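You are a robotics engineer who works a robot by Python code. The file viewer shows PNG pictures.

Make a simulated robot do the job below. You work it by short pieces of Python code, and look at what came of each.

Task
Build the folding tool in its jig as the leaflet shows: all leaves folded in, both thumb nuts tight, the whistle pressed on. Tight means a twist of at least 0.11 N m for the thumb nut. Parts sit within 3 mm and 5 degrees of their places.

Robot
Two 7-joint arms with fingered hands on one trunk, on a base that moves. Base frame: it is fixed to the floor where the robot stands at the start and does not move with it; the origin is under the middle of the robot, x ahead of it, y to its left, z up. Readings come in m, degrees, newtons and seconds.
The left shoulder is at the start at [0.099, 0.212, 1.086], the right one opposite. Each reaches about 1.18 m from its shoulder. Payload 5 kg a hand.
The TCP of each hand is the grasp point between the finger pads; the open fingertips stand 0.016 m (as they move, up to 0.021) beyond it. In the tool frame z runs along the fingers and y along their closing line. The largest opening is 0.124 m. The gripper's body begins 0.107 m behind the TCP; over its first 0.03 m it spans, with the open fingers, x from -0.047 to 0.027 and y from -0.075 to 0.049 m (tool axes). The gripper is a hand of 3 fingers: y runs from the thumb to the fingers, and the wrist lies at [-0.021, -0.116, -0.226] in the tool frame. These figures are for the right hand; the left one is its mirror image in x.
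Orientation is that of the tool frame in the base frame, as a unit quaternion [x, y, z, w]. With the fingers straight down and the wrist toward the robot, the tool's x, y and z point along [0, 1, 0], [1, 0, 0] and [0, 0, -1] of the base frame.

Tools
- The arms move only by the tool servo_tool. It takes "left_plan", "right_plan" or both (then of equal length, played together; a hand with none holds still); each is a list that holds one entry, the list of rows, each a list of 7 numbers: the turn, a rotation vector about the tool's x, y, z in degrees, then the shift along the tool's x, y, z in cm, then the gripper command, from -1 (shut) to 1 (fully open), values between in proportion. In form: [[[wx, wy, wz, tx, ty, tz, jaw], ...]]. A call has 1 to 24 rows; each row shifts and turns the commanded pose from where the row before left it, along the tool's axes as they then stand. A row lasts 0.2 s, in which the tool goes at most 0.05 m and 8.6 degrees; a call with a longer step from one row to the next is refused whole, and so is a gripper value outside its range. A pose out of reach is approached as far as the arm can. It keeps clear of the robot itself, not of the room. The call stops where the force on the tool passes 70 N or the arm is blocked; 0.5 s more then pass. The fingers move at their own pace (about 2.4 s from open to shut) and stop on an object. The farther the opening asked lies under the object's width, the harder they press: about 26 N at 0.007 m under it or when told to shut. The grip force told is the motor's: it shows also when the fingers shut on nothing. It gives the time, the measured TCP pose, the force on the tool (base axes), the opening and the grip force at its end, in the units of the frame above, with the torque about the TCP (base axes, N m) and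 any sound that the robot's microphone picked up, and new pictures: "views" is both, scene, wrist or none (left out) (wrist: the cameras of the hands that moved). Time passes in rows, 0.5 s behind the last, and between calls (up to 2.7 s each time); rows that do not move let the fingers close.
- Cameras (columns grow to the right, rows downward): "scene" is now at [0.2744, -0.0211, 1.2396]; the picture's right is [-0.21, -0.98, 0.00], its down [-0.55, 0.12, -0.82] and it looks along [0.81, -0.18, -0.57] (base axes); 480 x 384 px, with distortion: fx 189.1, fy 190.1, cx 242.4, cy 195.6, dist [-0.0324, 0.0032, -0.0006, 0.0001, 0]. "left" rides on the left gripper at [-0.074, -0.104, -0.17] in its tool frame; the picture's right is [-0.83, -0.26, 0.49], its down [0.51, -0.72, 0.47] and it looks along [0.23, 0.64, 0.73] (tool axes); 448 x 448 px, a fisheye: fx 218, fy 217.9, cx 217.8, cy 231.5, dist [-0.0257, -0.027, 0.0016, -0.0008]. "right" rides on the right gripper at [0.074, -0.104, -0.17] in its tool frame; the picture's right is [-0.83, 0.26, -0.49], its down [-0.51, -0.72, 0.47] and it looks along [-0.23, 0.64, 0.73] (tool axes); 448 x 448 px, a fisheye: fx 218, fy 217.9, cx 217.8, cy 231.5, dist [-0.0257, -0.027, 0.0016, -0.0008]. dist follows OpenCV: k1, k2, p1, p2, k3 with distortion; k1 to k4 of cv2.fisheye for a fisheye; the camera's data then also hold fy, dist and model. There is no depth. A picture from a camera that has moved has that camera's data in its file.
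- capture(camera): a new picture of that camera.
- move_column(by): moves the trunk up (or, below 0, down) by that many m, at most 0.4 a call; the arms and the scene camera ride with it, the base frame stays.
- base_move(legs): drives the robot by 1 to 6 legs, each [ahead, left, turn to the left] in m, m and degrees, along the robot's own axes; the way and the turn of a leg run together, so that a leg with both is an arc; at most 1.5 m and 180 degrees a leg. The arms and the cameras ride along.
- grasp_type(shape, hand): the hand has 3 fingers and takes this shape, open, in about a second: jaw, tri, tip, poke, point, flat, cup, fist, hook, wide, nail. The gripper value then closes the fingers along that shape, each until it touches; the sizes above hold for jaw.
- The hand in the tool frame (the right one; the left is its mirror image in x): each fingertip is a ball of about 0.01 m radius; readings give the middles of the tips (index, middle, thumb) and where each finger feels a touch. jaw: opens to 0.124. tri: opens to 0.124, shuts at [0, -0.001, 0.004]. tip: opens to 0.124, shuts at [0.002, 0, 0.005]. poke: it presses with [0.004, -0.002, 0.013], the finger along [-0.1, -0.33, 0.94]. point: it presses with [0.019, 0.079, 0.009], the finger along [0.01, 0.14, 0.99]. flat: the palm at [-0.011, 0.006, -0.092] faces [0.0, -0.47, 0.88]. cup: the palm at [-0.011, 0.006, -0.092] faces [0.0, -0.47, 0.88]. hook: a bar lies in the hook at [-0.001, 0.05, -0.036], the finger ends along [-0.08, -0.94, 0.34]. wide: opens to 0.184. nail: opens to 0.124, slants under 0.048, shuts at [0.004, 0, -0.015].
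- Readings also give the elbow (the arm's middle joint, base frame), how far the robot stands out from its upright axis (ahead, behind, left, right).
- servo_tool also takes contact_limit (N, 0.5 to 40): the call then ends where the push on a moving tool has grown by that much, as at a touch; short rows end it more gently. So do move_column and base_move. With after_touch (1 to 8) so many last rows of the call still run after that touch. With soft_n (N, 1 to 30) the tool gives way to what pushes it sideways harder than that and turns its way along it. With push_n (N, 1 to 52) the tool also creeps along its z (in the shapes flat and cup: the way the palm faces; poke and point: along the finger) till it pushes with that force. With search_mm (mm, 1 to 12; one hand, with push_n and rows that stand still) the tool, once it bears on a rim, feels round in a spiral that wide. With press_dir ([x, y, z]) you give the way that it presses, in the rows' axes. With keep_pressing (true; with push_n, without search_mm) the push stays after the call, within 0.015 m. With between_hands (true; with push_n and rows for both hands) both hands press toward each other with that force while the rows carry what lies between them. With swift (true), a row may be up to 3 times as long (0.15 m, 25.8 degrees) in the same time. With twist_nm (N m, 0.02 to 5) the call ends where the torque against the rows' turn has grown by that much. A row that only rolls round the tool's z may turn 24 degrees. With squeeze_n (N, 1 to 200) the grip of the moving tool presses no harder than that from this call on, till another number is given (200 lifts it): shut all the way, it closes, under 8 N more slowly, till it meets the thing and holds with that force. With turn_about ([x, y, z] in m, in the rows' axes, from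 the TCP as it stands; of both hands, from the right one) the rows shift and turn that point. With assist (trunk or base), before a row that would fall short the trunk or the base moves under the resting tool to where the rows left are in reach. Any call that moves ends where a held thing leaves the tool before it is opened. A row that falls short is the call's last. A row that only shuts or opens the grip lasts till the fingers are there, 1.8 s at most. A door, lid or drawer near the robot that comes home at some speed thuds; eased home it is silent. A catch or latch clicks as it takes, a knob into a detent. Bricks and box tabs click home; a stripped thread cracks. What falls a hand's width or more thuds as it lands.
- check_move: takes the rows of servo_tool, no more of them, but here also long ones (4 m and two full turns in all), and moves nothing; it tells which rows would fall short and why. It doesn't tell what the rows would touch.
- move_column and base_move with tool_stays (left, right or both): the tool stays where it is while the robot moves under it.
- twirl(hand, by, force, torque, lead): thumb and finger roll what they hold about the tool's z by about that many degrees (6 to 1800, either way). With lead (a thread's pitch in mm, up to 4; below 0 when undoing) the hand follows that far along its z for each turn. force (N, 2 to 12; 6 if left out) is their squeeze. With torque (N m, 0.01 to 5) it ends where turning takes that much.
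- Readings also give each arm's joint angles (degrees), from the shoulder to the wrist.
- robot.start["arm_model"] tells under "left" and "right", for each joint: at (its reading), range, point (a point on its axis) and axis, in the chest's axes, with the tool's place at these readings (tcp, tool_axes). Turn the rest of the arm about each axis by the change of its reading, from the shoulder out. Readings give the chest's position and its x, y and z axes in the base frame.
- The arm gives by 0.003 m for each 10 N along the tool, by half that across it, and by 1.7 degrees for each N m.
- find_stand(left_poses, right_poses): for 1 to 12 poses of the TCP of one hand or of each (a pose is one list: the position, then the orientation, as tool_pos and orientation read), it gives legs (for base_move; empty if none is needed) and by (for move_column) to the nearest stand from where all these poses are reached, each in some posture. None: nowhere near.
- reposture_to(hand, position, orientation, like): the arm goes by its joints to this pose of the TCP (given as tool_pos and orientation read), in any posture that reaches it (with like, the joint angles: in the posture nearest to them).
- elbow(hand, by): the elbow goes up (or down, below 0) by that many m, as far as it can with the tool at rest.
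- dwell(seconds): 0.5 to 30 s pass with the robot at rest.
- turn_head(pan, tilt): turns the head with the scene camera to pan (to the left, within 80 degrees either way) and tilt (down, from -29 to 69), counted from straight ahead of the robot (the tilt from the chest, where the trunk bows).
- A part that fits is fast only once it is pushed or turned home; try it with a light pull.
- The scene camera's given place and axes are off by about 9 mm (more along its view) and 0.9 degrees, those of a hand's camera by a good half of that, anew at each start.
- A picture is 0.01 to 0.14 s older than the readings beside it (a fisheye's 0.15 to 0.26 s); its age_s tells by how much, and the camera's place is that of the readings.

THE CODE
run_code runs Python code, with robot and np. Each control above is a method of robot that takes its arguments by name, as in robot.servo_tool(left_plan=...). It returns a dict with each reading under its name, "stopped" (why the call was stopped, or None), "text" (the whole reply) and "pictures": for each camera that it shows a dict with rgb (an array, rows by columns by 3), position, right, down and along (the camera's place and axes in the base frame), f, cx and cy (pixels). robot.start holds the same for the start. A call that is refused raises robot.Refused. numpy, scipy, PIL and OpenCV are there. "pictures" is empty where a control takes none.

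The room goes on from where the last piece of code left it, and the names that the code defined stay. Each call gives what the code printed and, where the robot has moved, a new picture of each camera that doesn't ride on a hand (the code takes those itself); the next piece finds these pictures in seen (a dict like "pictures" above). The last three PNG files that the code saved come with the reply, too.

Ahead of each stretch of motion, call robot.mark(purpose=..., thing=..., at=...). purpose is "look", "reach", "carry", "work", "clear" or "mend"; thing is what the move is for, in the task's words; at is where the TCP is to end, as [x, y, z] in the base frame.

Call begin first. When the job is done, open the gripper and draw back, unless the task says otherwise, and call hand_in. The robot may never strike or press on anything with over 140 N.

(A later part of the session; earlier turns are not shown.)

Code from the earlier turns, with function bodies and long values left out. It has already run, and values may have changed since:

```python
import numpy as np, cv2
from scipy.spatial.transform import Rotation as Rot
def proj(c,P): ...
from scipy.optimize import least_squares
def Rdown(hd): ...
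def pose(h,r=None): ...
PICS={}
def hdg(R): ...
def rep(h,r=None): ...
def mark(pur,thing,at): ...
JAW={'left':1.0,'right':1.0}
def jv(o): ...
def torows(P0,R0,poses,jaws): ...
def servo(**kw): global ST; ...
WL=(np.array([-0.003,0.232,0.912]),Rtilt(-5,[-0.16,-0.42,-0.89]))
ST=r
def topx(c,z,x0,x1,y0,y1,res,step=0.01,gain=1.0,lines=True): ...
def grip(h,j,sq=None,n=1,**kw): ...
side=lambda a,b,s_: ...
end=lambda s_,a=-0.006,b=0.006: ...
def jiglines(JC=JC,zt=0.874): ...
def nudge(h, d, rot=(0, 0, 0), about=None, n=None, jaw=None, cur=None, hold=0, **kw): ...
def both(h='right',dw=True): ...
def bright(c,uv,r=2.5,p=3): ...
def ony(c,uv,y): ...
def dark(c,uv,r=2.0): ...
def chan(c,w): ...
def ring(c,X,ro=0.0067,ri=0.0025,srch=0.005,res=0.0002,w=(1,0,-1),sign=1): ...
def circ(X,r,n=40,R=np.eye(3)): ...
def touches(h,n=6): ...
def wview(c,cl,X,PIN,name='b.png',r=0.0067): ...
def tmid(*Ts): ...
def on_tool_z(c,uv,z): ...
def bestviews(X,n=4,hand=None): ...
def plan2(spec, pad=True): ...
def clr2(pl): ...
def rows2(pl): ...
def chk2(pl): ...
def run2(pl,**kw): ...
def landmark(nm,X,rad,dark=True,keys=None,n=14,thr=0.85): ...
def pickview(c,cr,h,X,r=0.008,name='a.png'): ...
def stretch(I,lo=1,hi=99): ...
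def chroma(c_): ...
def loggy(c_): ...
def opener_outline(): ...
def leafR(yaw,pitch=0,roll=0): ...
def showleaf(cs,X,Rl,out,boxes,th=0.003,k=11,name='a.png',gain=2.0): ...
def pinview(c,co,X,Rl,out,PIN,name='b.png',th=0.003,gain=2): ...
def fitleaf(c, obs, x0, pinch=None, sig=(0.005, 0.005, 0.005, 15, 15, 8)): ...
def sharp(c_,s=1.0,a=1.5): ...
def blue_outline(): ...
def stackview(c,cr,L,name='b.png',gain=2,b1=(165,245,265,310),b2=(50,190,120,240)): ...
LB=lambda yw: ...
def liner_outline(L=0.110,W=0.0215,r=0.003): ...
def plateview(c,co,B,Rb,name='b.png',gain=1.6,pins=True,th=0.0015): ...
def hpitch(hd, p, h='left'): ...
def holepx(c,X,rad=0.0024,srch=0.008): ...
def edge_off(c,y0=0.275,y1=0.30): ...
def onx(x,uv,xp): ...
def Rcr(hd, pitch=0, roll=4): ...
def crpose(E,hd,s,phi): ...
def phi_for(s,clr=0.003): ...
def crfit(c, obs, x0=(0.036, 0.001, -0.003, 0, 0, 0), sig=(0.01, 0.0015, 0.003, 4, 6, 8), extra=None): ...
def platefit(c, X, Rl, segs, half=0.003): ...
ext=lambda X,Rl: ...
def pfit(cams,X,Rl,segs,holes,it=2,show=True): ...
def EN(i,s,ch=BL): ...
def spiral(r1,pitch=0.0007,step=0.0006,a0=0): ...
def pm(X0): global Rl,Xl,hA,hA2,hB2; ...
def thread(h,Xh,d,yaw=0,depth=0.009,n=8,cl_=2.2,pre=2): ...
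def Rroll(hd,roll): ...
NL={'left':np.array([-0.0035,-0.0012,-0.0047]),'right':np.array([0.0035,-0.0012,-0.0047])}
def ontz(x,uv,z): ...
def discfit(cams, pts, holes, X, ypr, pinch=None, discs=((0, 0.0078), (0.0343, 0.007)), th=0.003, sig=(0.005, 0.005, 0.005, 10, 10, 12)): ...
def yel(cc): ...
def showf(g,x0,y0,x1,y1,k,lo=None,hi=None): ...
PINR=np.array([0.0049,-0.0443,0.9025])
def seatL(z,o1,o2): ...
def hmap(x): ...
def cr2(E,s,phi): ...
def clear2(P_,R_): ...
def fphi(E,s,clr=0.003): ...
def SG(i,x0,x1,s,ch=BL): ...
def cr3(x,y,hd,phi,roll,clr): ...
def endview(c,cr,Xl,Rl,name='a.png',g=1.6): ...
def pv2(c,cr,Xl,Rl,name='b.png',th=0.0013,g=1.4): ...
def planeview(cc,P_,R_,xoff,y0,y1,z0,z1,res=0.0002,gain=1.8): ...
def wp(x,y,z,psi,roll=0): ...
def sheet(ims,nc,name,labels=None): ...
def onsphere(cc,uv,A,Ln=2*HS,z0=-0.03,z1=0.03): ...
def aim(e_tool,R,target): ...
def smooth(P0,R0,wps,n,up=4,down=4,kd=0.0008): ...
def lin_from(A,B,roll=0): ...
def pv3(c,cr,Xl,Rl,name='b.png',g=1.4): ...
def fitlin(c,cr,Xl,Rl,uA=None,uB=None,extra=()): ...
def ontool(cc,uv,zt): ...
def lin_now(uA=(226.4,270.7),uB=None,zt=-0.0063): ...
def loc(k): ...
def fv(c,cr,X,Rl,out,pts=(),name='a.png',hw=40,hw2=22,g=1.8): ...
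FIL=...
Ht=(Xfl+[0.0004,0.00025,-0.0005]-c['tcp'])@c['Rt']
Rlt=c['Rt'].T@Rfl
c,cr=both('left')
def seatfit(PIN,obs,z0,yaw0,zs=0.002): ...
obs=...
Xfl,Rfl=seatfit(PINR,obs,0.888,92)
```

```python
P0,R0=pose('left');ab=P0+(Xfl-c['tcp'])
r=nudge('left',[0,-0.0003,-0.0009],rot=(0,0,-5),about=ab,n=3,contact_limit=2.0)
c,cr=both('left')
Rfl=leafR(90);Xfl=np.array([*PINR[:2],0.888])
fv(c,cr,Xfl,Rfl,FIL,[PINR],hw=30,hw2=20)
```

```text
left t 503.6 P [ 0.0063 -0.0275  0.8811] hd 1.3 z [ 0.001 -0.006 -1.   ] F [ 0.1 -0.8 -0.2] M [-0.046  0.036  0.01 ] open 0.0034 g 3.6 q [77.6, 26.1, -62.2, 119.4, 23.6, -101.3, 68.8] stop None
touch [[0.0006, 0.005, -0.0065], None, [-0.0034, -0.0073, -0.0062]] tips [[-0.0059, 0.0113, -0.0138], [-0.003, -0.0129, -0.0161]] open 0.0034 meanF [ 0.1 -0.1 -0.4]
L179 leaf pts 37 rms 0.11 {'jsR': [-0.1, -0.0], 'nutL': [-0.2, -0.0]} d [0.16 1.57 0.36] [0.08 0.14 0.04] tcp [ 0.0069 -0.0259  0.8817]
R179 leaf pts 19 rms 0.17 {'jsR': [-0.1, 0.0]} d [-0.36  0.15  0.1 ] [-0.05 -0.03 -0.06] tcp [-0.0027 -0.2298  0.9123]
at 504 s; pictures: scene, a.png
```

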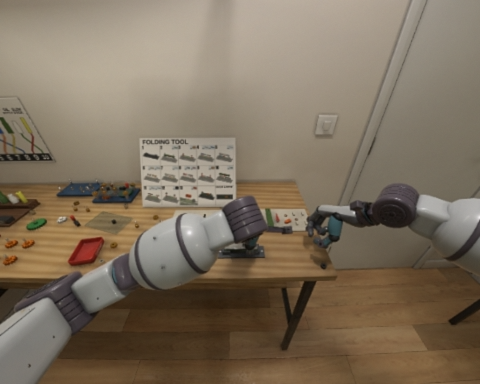

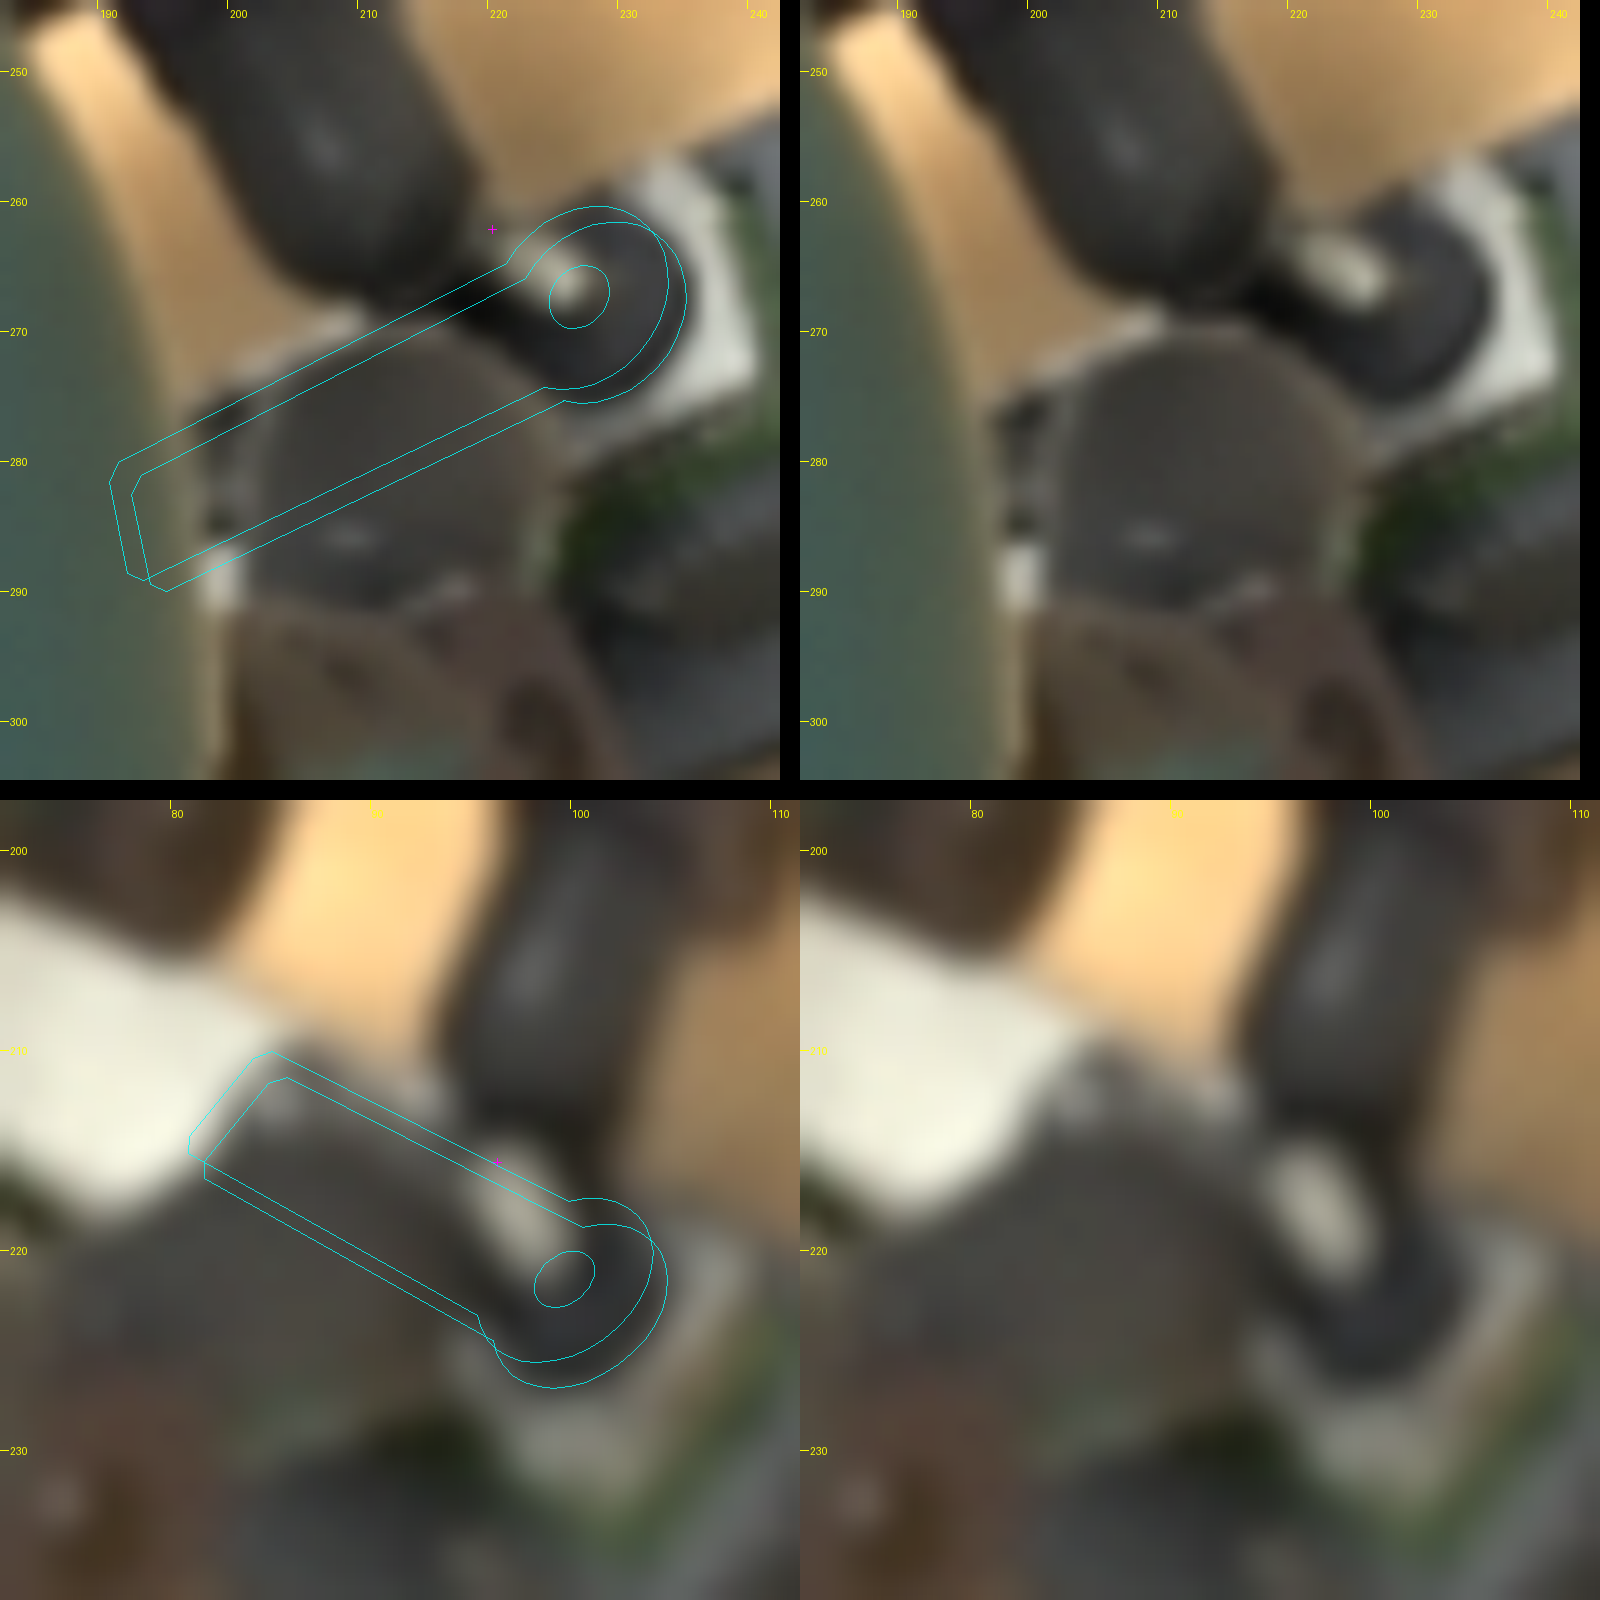

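```python
mark('clear','dark grey file',pose('left')[0])
grip('left',jv(0.016))
c,cr=both('left')
fv(c,cr,Xfl,Rfl,FIL,[PINR],hw=30,hw2=20)
```

```text
left t 505.5 P [ 0.0064 -0.0275  0.8808] hd 1.1 z [ 0.    -0.007 -1.   ] F [-0.   0.9  0.1] M [-0.043 -0.028  0.   ] open 0.0158 g 0.1 q [77.6, 26.1, -62.2, 119.4, 23.6, -101.3, 68.8] stop None
   tips [[-0.0047, 0.0177, -0.0136], [0.0133, -0.0045, -0.0568], [-0.0031, -0.0189, -0.0158]] []
touch None tips [[-0.0047, 0.0177, -0.0136], [-0.0031, -0.0189, -0.0158]] open 0.0154 meanF [-0.1  0.1 -0. ]
L180 leaf pts 37 rms 0.11 {'jsR': [-0.1, -0.0], 'nutL': [-0.1, -0.0]} d [0.09 1.75 0.37] [0.07 0.12 0.04] tcp [ 0.0069 -0.0257  0.8817]
R180 leaf pts 18 rms 0.15 {'jsR': [-0.1, 0.0]} d [-0.29  0.26  0.15] [-0.04 -0.03 -0.04] tcp [-0.0025 -0.2297  0.9123]
at 506 s; pictures: scene, a.png
```

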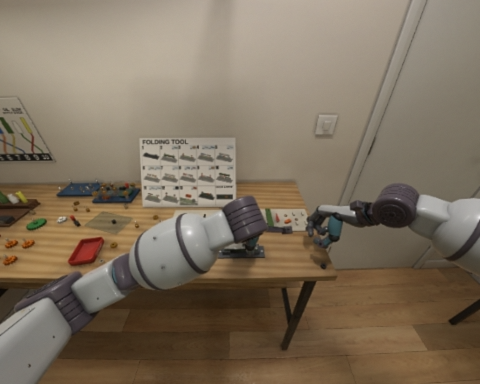

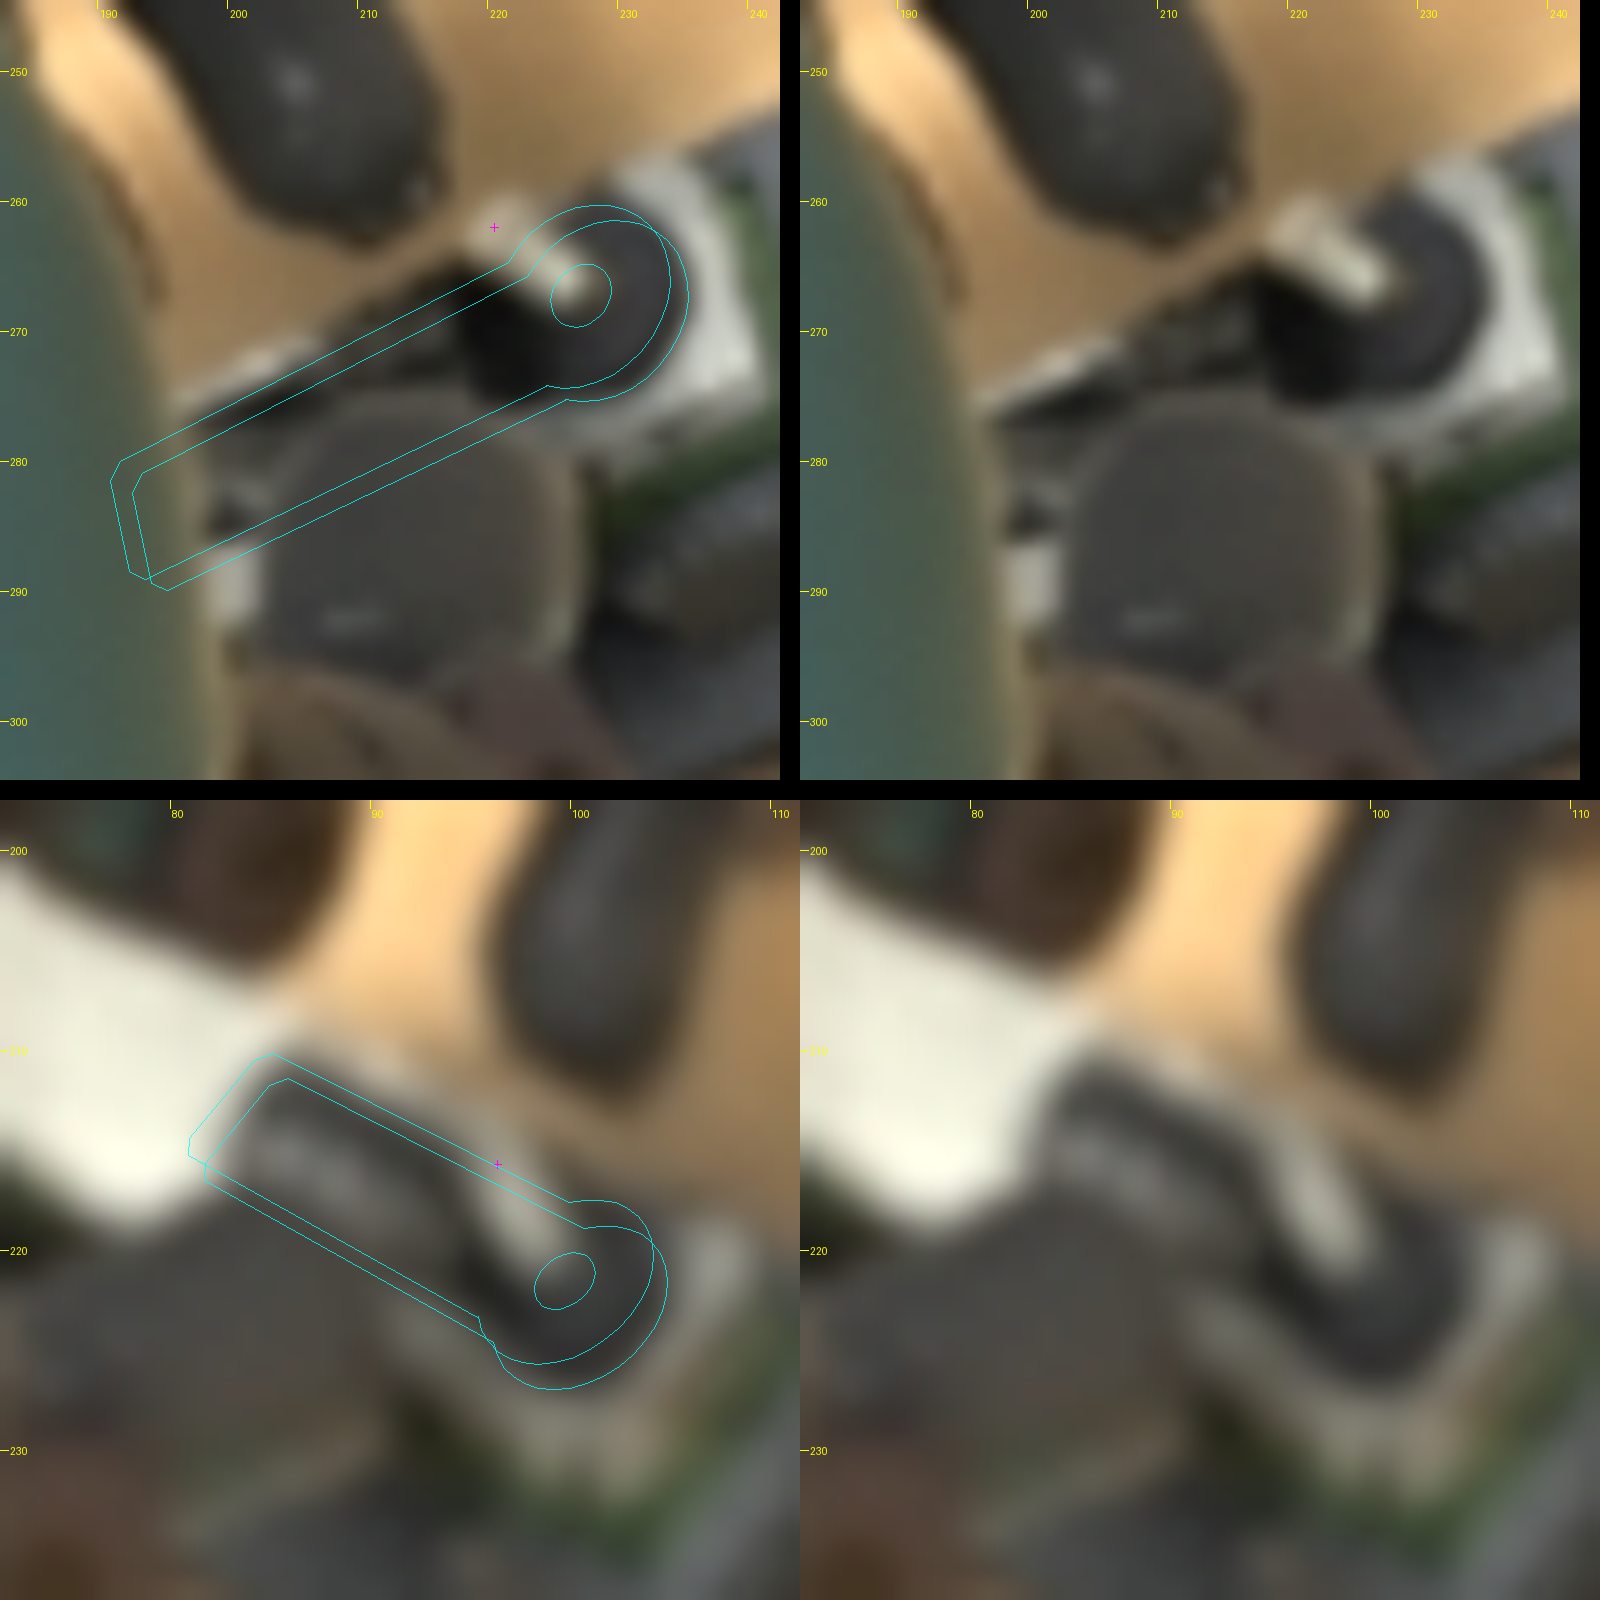

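```python
F0=np.array([0.168,-0.149,0.865]);cand=[]
for k,v in PICS.items():
    if not isinstance(v,dict) or v.get('cam') in(None,'scene'): continue
    u=proj(v,F0);d=np.linalg.norm(v['position']-F0)
    if np.hypot(u[0]-218,u[1]-231)<200 and d<0.235: cand.append((k,round(float(d),3),u.round(0).tolist()))
print(cand)
ks=['L152','L154','L151','L155']
sheet([topx(loc(k),0.8655,0.10,0.23,-0.24,-0.095,0.00016,gain=1.4,lines=False) for k in ks[:4]],2,'a.png',labels=ks)
print([(k,loc(k)['position'].round(3)) for k in ks])
```

```text
[('L62', 0.205, [280.0, 248.0]), ('L63', 0.189, [272.0, 244.0]), ('L64', 0.186, [271.0, 239.0]), ('L65', 0.199, [274.0, 246.0]), ('L151', 0.229, [318.0, 238.0]), ('L152', 0.204, [318.0, 226.0]), ('L153', 0.203, [319.0, 226.0]), ('L154', 0.215, [320.0, 233.0])]
[('L152', array([ 0.072, -0.111,  1.042])), ('L154', array([ 0.073, -0.111,  1.054])), ('L151', array([ 0.068, -0.109,  1.069])), ('L155', array([ 0.005, -0.048,  1.094]))]
at 506 s; pictures: a.png
```

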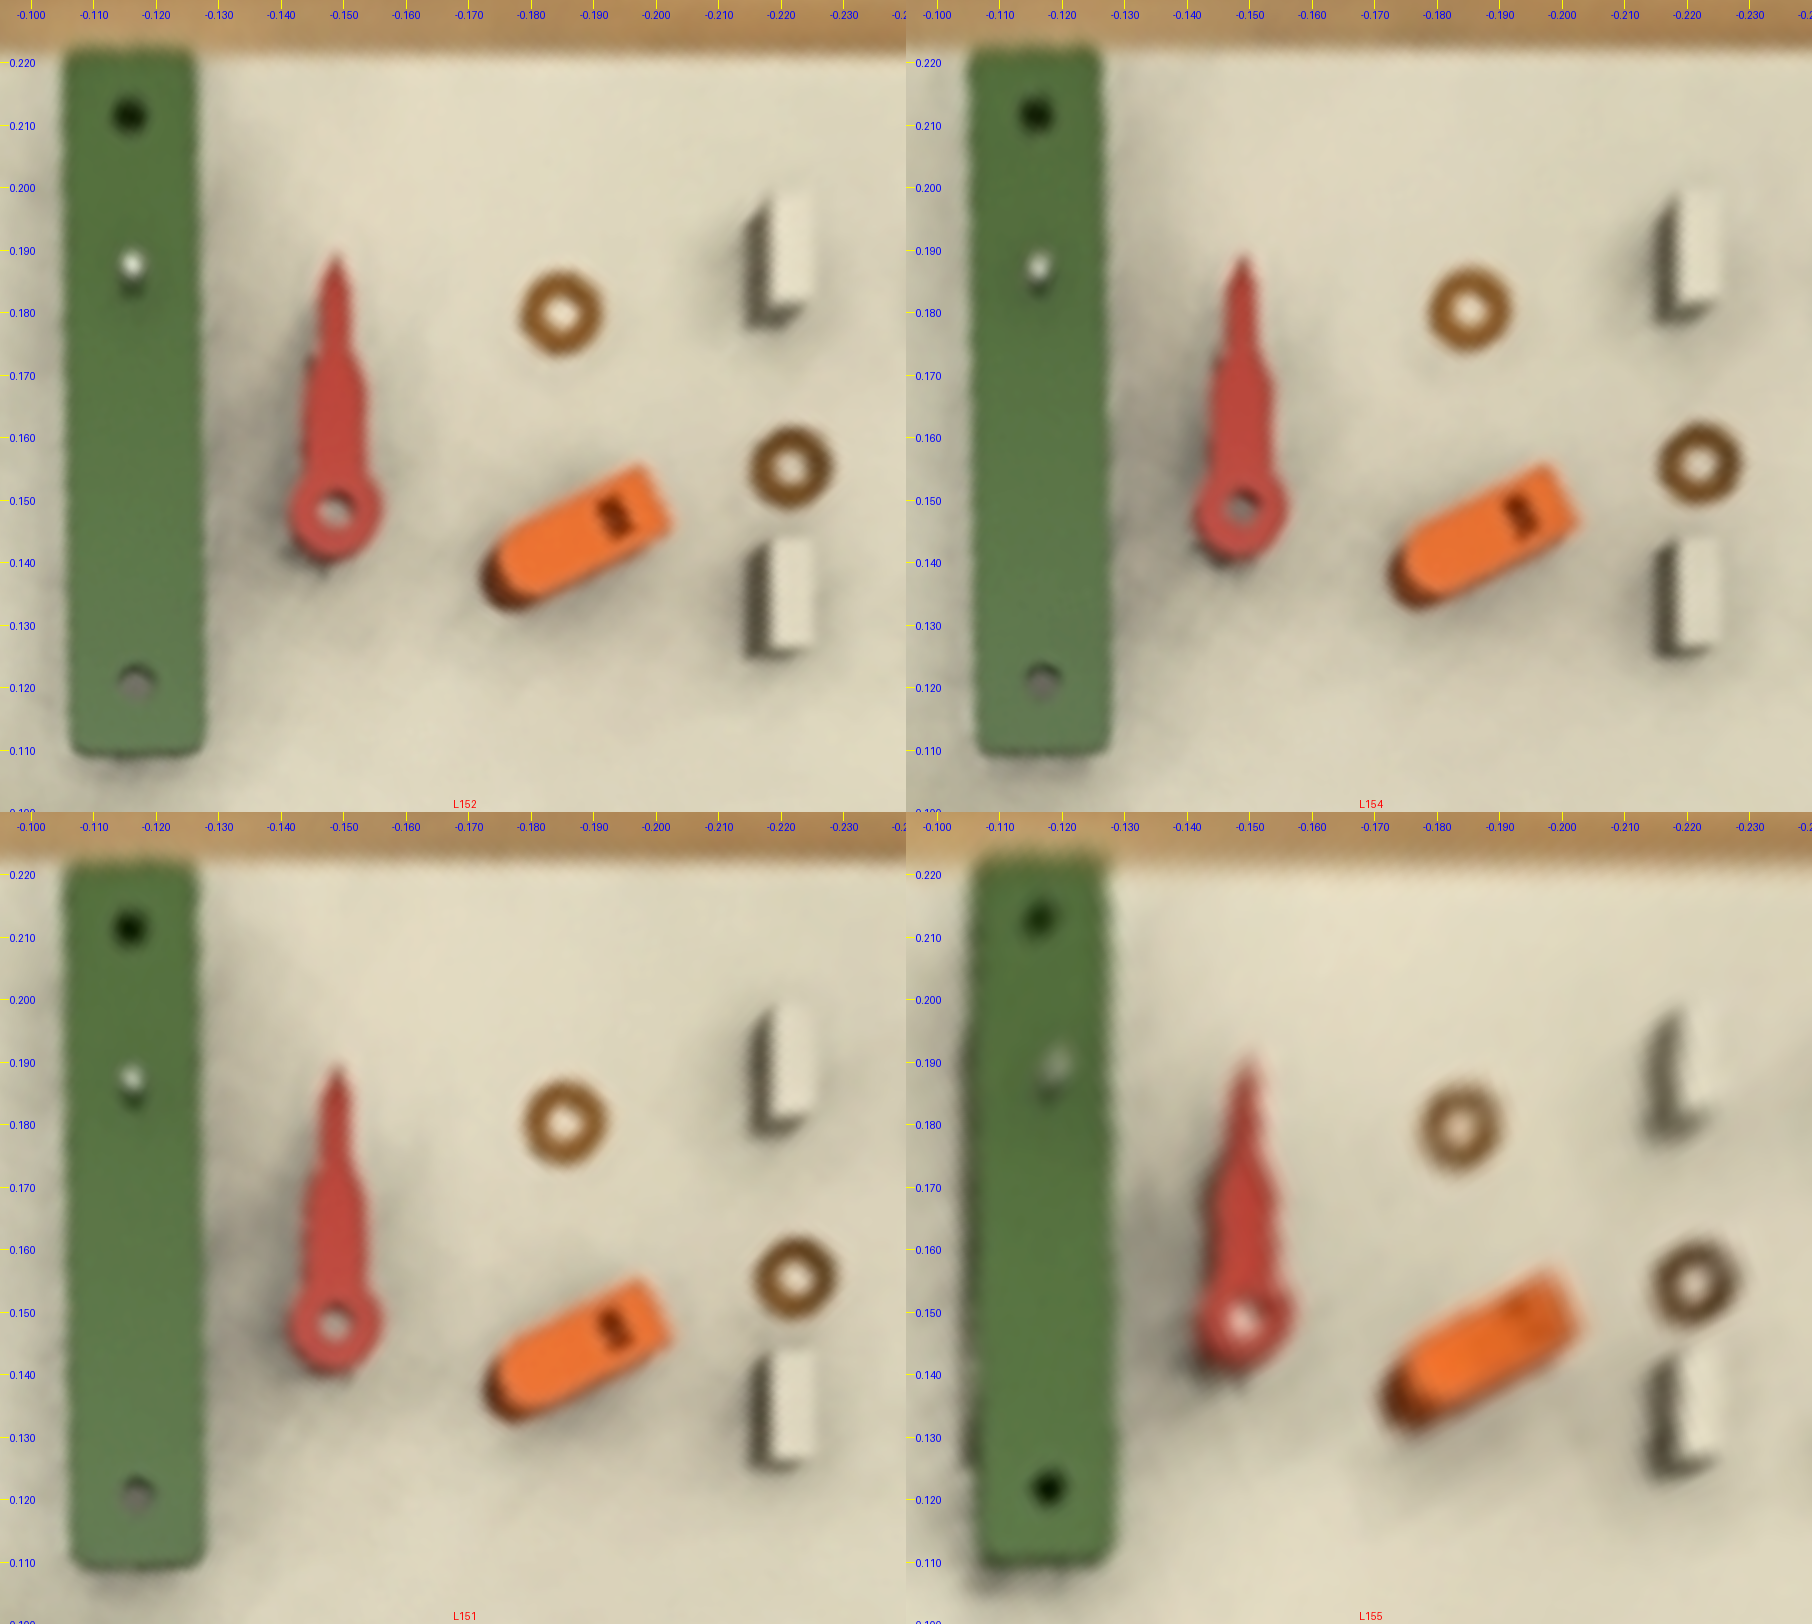

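```python
RED=np.array([[0.0075*np.cos(a),0.0075*np.sin(a),0] for a in np.radians(np.linspace(44,316,25))]+[[0.0195,-0.0052,0],[0.025,-0.0026,0],[0.036,-0.0024,0],[0.041,0,0],[0.036,0.0024,0],[0.025,0.0026,0],[0.0195,0.0052,0],[0.0054,0.0052,0]])
Xr=np.array([0.1485,-0.149,0.8643]);Rr_=leafR(0)
Rg=Rot.from_euler('x',9,degrees=True).as_matrix()@Rdown(90);Xg=np.array([0.1635,-0.149,0.8632]);Pg=Xg-Rg@NL['right']
mark('reach','red leaf',Pg)
P0,R0=pose('left');Pr,Rr=pose('right')
pl=smooth(P0,R0,[(P0+[0,0,0.026],R0),(P0+[-0.002,0.04,0.04],R0),WL],18,2,4)
pr=[(Pr,Rr)]*2+smooth(Pr,Rr,[(np.array([0.11,-0.18,0.91]),Rdown(62)),(Pg+[0,0,0.022],Rg),(Pg+[0,0,0.009],Rg)],18,2,4);pl+=[pl[-1]]*2
JAW['right']=jv(0.009);JAW['left']=jv(0.016)
rl=torows(P0,R0,pl,[JAW['left']]*20);rr=torows(Pr,Rr,pr,[JAW['right']]*20)
print(max(np.linalg.norm(x[:3]) for x in rl+rr),max(np.linalg.norm(x[3:6]) for x in rl+rr))
print(robot.check_move(left_plan=[rl],right_plan=[rr])['text'])
r=servo(left_plan=[rl],right_plan=[rr]);rep('left');rep('right')
c,cr=both('right')
def nailpts(c,h,gap): return [c['tcp']+c['Rt']@(NL[h]+[0,s*gap/2,0]) for s in(1,-1)]
tp=nailpts(c,'right',0.017);print([((t-Xr)@Rr_*1000).round(1) for t in tp])
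fv(c,cr,Xr,Rr_,RED,tp,hw=36,hw2=24)
```

```text
6.987459234508512 2.1090804147583553
every row is in reach
left fingertips at the last pose, as now bent (base frame): [[0.732, 0.229, 0.927], [0.732, 0.269, 0.96], [0.701, 0.249, 0.932]]
right fingertips at the last pose, as now bent (base frame): [[0.731, -0.162, 0.885], [0.738, -0.195, 0.924], [0.721, -0.195, 0.882]]
left t 510.2 P [-0.0009  0.234   0.914 ] hd -6.5 z [-0.161 -0.419 -0.894] F [-0.5  0.1  0.8] M [ 0.009  0.004 -0.03 ] open 0.0154 g 0.0 q [59.7, 62.5, -34.1, 119.3, 68.9, -64.0, 46.3] stop None
right t 510.2 P [ 0.1662 -0.1488  0.8682] hd 89.9 z [ 0.004  0.159 -0.987] F [-1.  -1.4 -0.6] M [ 0.004 -0.009  0.01 ] open 0.008 g 0.1 q [89.4, 38.0, -60.0, 73.4, 107.0, -72.6, -66.5] stop None
touch None tips [[0.0059, 0.0139, -0.014], [0.0035, -0.0152, -0.0156]] open 0.008 meanF [-0.5 -0.1  0.1]
R181 leaf pts 5 rms 0.12 {'jsR': [0.0, -0.0]} d [-0.07  0.32 -0.06] [-0.05  0.02  0.02] tcp [ 0.1672 -0.1491  0.8685]
L181 leaf pts 92 rms 0.08 {'jsL': [-0.2, -0.0], 'nutL': [0.1, -0.2]} d [ 0.4  -1.01  0.19] [0.03 0.03 0.1 ] tcp [-0.0004  0.2331  0.9142]
[array([15.2,  6.4,  9.9]), array([ 15.1, -10.4,   7.3])]
at 511 s; pictures: scene, a.png
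```

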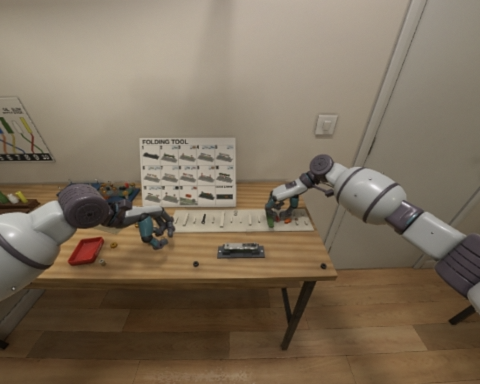

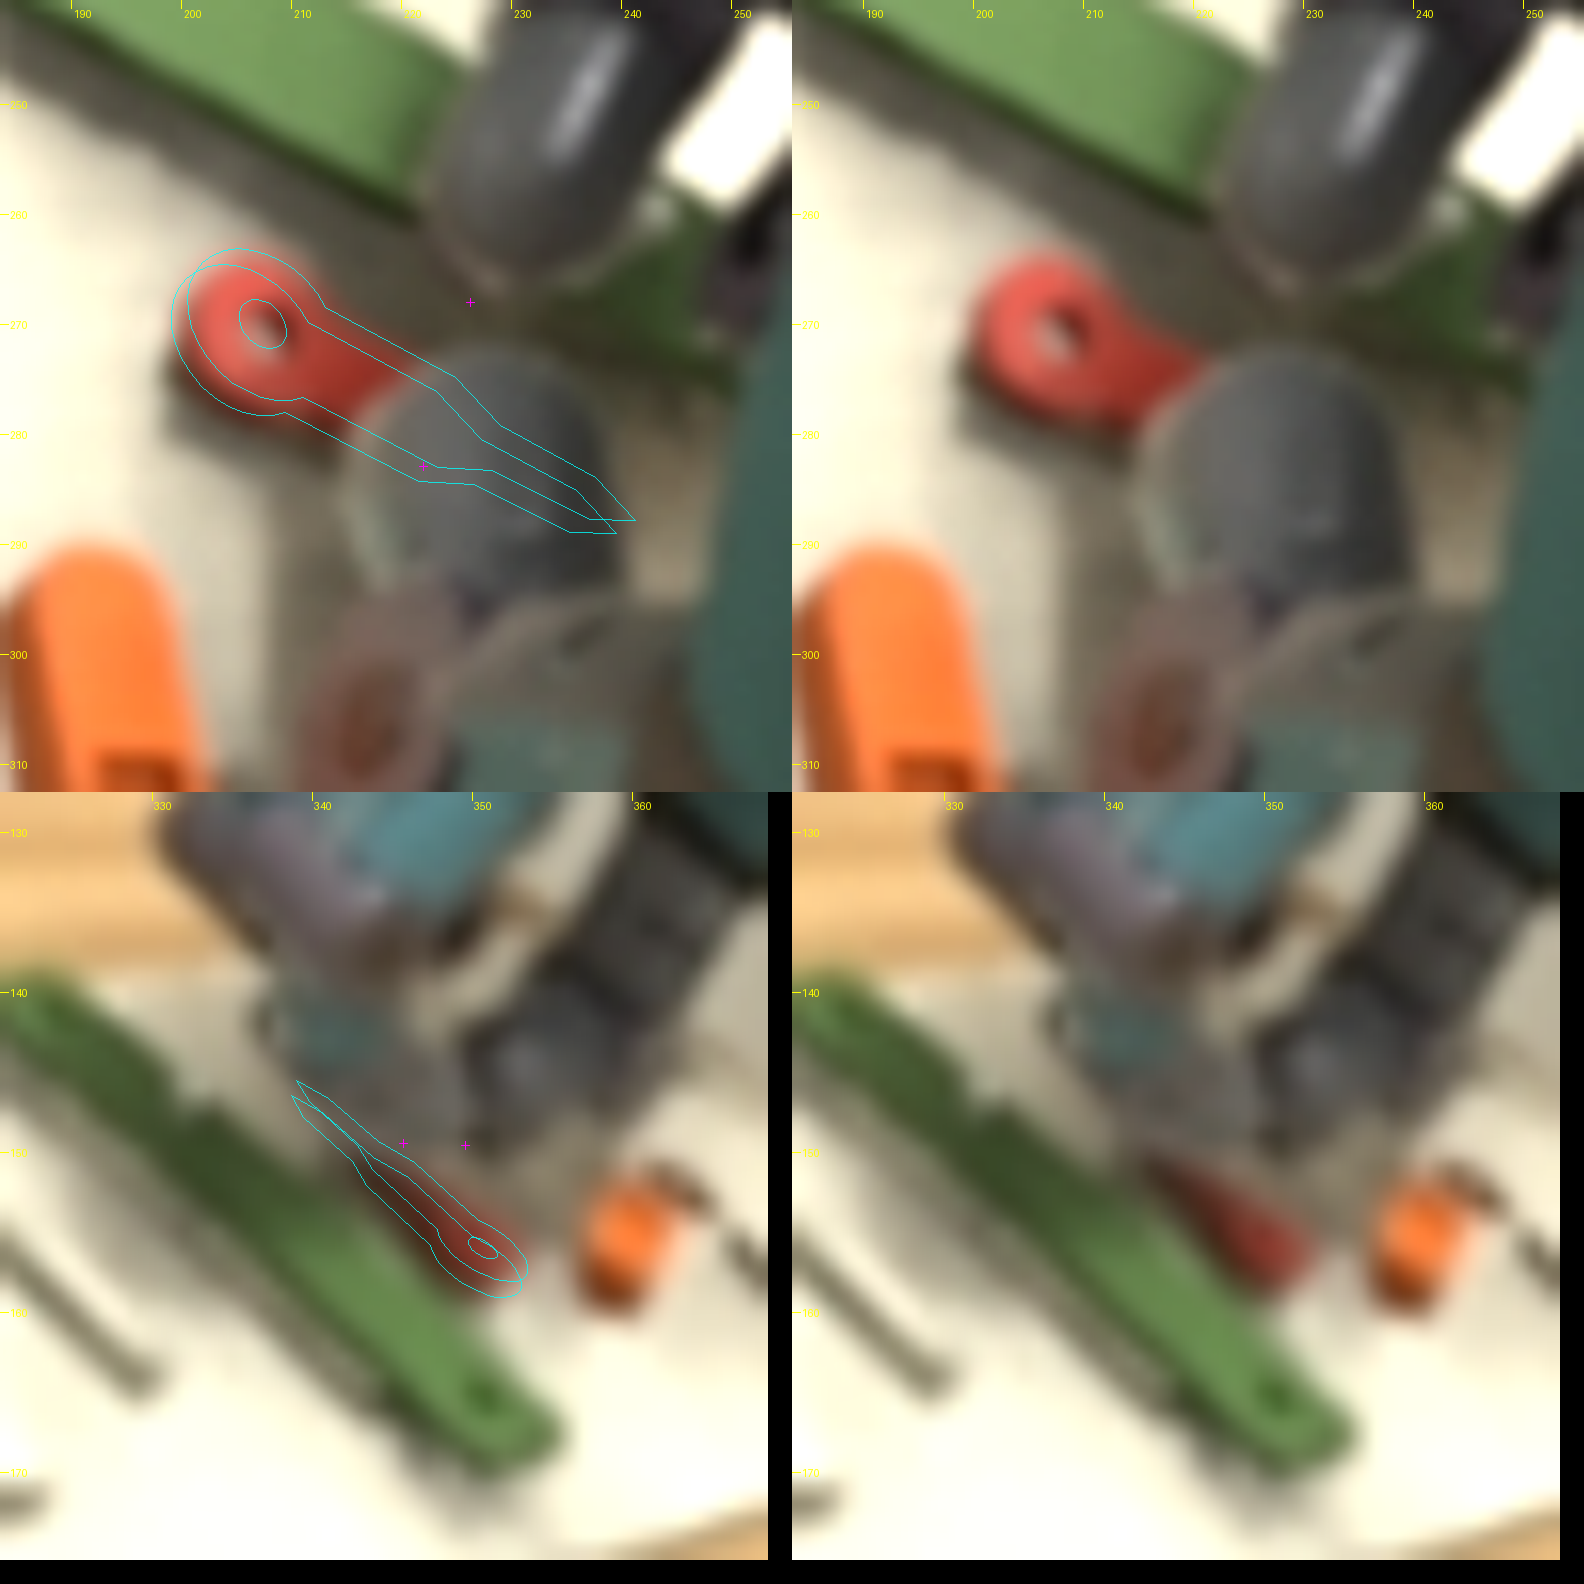

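```python
r=nudge('right',[0.0002,0.0018,-0.0062],n=4,jaw=jv(0.0112),contact_limit=1.6)
c,cr=both('right')
tp=nailpts(c,'right',ST['right_opening']+0.007);print([((t-Xr)@Rr_*1000).round(1) for t in tp])
fv(c,cr,Xr,Rr_,RED,tp,hw=36,hw2=24)
```

```text
right t 511.9 P [ 0.1663 -0.1457  0.8626] hd 89.9 z [ 0.005  0.157 -0.988] F [ 0.1 -0.6  0.4] M [-0.006 -0.013 -0.03 ] open 0.0092 g 0.1 q [88.9, 37.7, -60.0, 73.2, 106.7, -72.2, -66.7] stop None
touch None tips [[0.0061, 0.0149, -0.0138], [0.0032, -0.0157, -0.0155]] open 0.0092 meanF [ 0.   0.3 -0.1]
R182 leaf pts 5 rms 0.18 {'jsR': [-0.0, 0.1]} d [ 0.42 -0.78 -1.23] [-0.07 -0.06 -0.  ] tcp [ 0.1669 -0.1468  0.8611]
L182 leaf pts 92 rms 0.08 {'jsL': [-0.2, 0.0], 'nutL': [0.1, -0.2]} d [ 0.38 -1.03  0.21] [0.03 0.04 0.09] tcp [-0.0004  0.2331  0.9142]
[array([14.9,  8.2,  2.5]), array([14.8, -7.8, -0. ])]
at 512 s; pictures: scene, a.png
```

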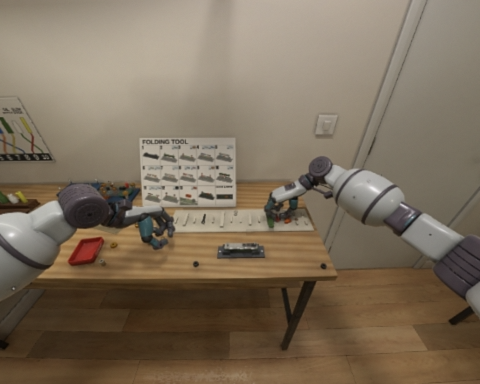

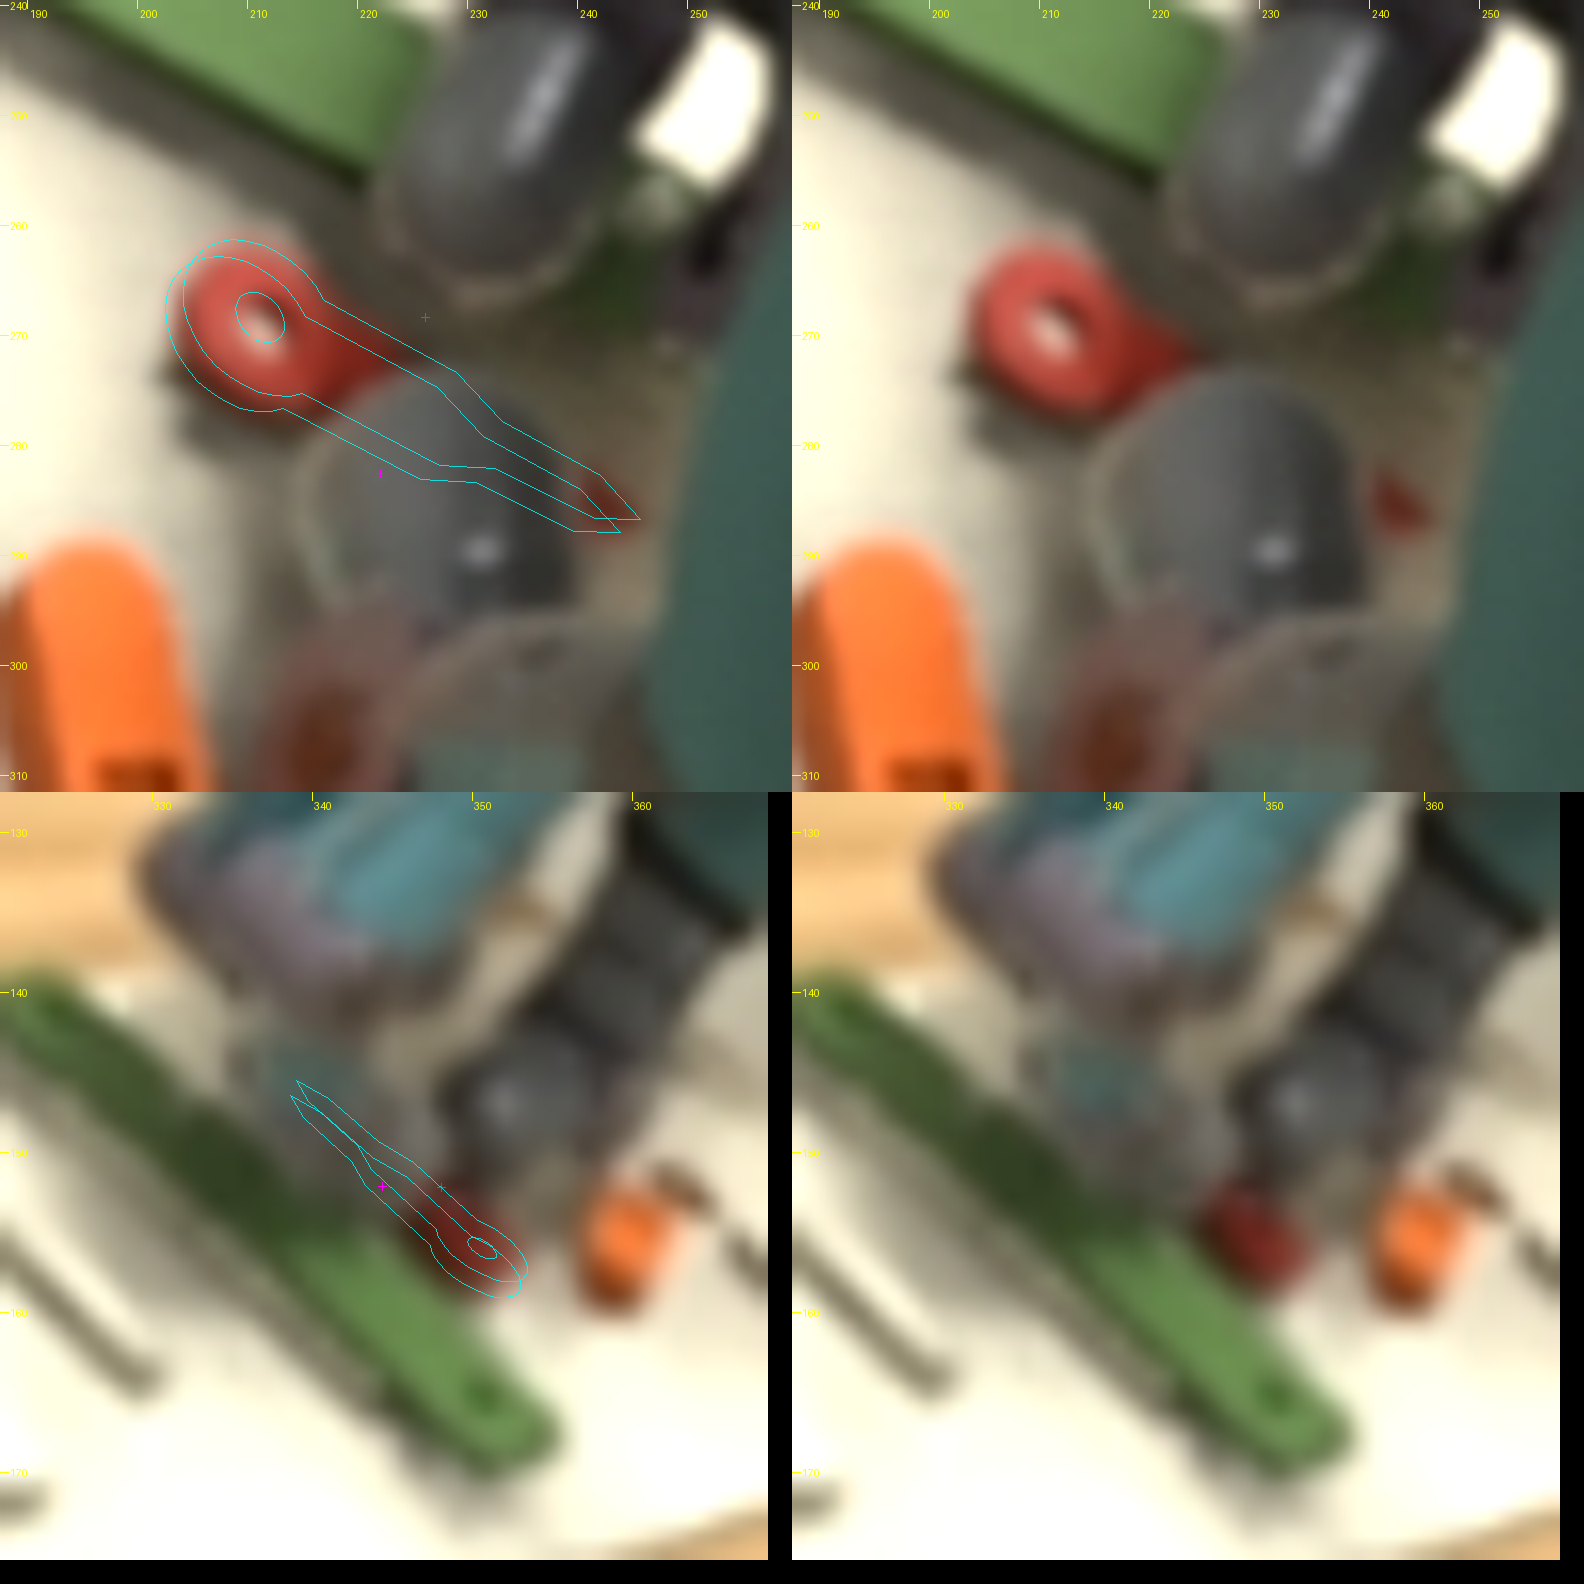

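```python
r=nudge('right',[0.0,-0.0003,-0.003],n=3,contact_limit=1.4)
c,cr=both('right')
tp=nailpts(c,'right',ST['right_opening']+0.007);print([((t-Xr)@Rr_*1000).round(1) for t in tp])
fv(c,cr,Xr,Rr_,RED,tp,hw=36,hw2=24)
```

```text
right t 513.4 P [ 0.166  -0.1461  0.8591] hd 89.9 z [ 0.004  0.159 -0.987] F [-0.5  1.2 -0.2] M [ 0.    0.   -0.01] open 0.0092 g 0.0 q [88.7, 37.7, -60.0, 73.1, 106.6, -72.1, -66.9] stop None
touch None tips [[0.0061, 0.0149, -0.0138], [0.0032, -0.0157, -0.0155]] open 0.0092 meanF [-0.3 -0.1 -0.3]
R183 leaf pts 4 rms 0.07 {'jsR': [0.0, 0.0]} d [ 0.4  -0.06  0.22] [ 0.06 -0.04 -0.06] tcp [ 0.1667 -0.1471  0.8583]
L183 leaf pts 92 rms 0.08 {'jsL': [-0.2, 0.0], 'nutL': [0.1, -0.2]} d [ 0.35 -1.07  0.18] [0.03 0.04 0.09] tcp [-0.0004  0.2331  0.9142]
[array([14.7,  8. , -0.3]), array([14.7, -8. , -2.8])]
at 514 s; pictures: scene, a.png
```

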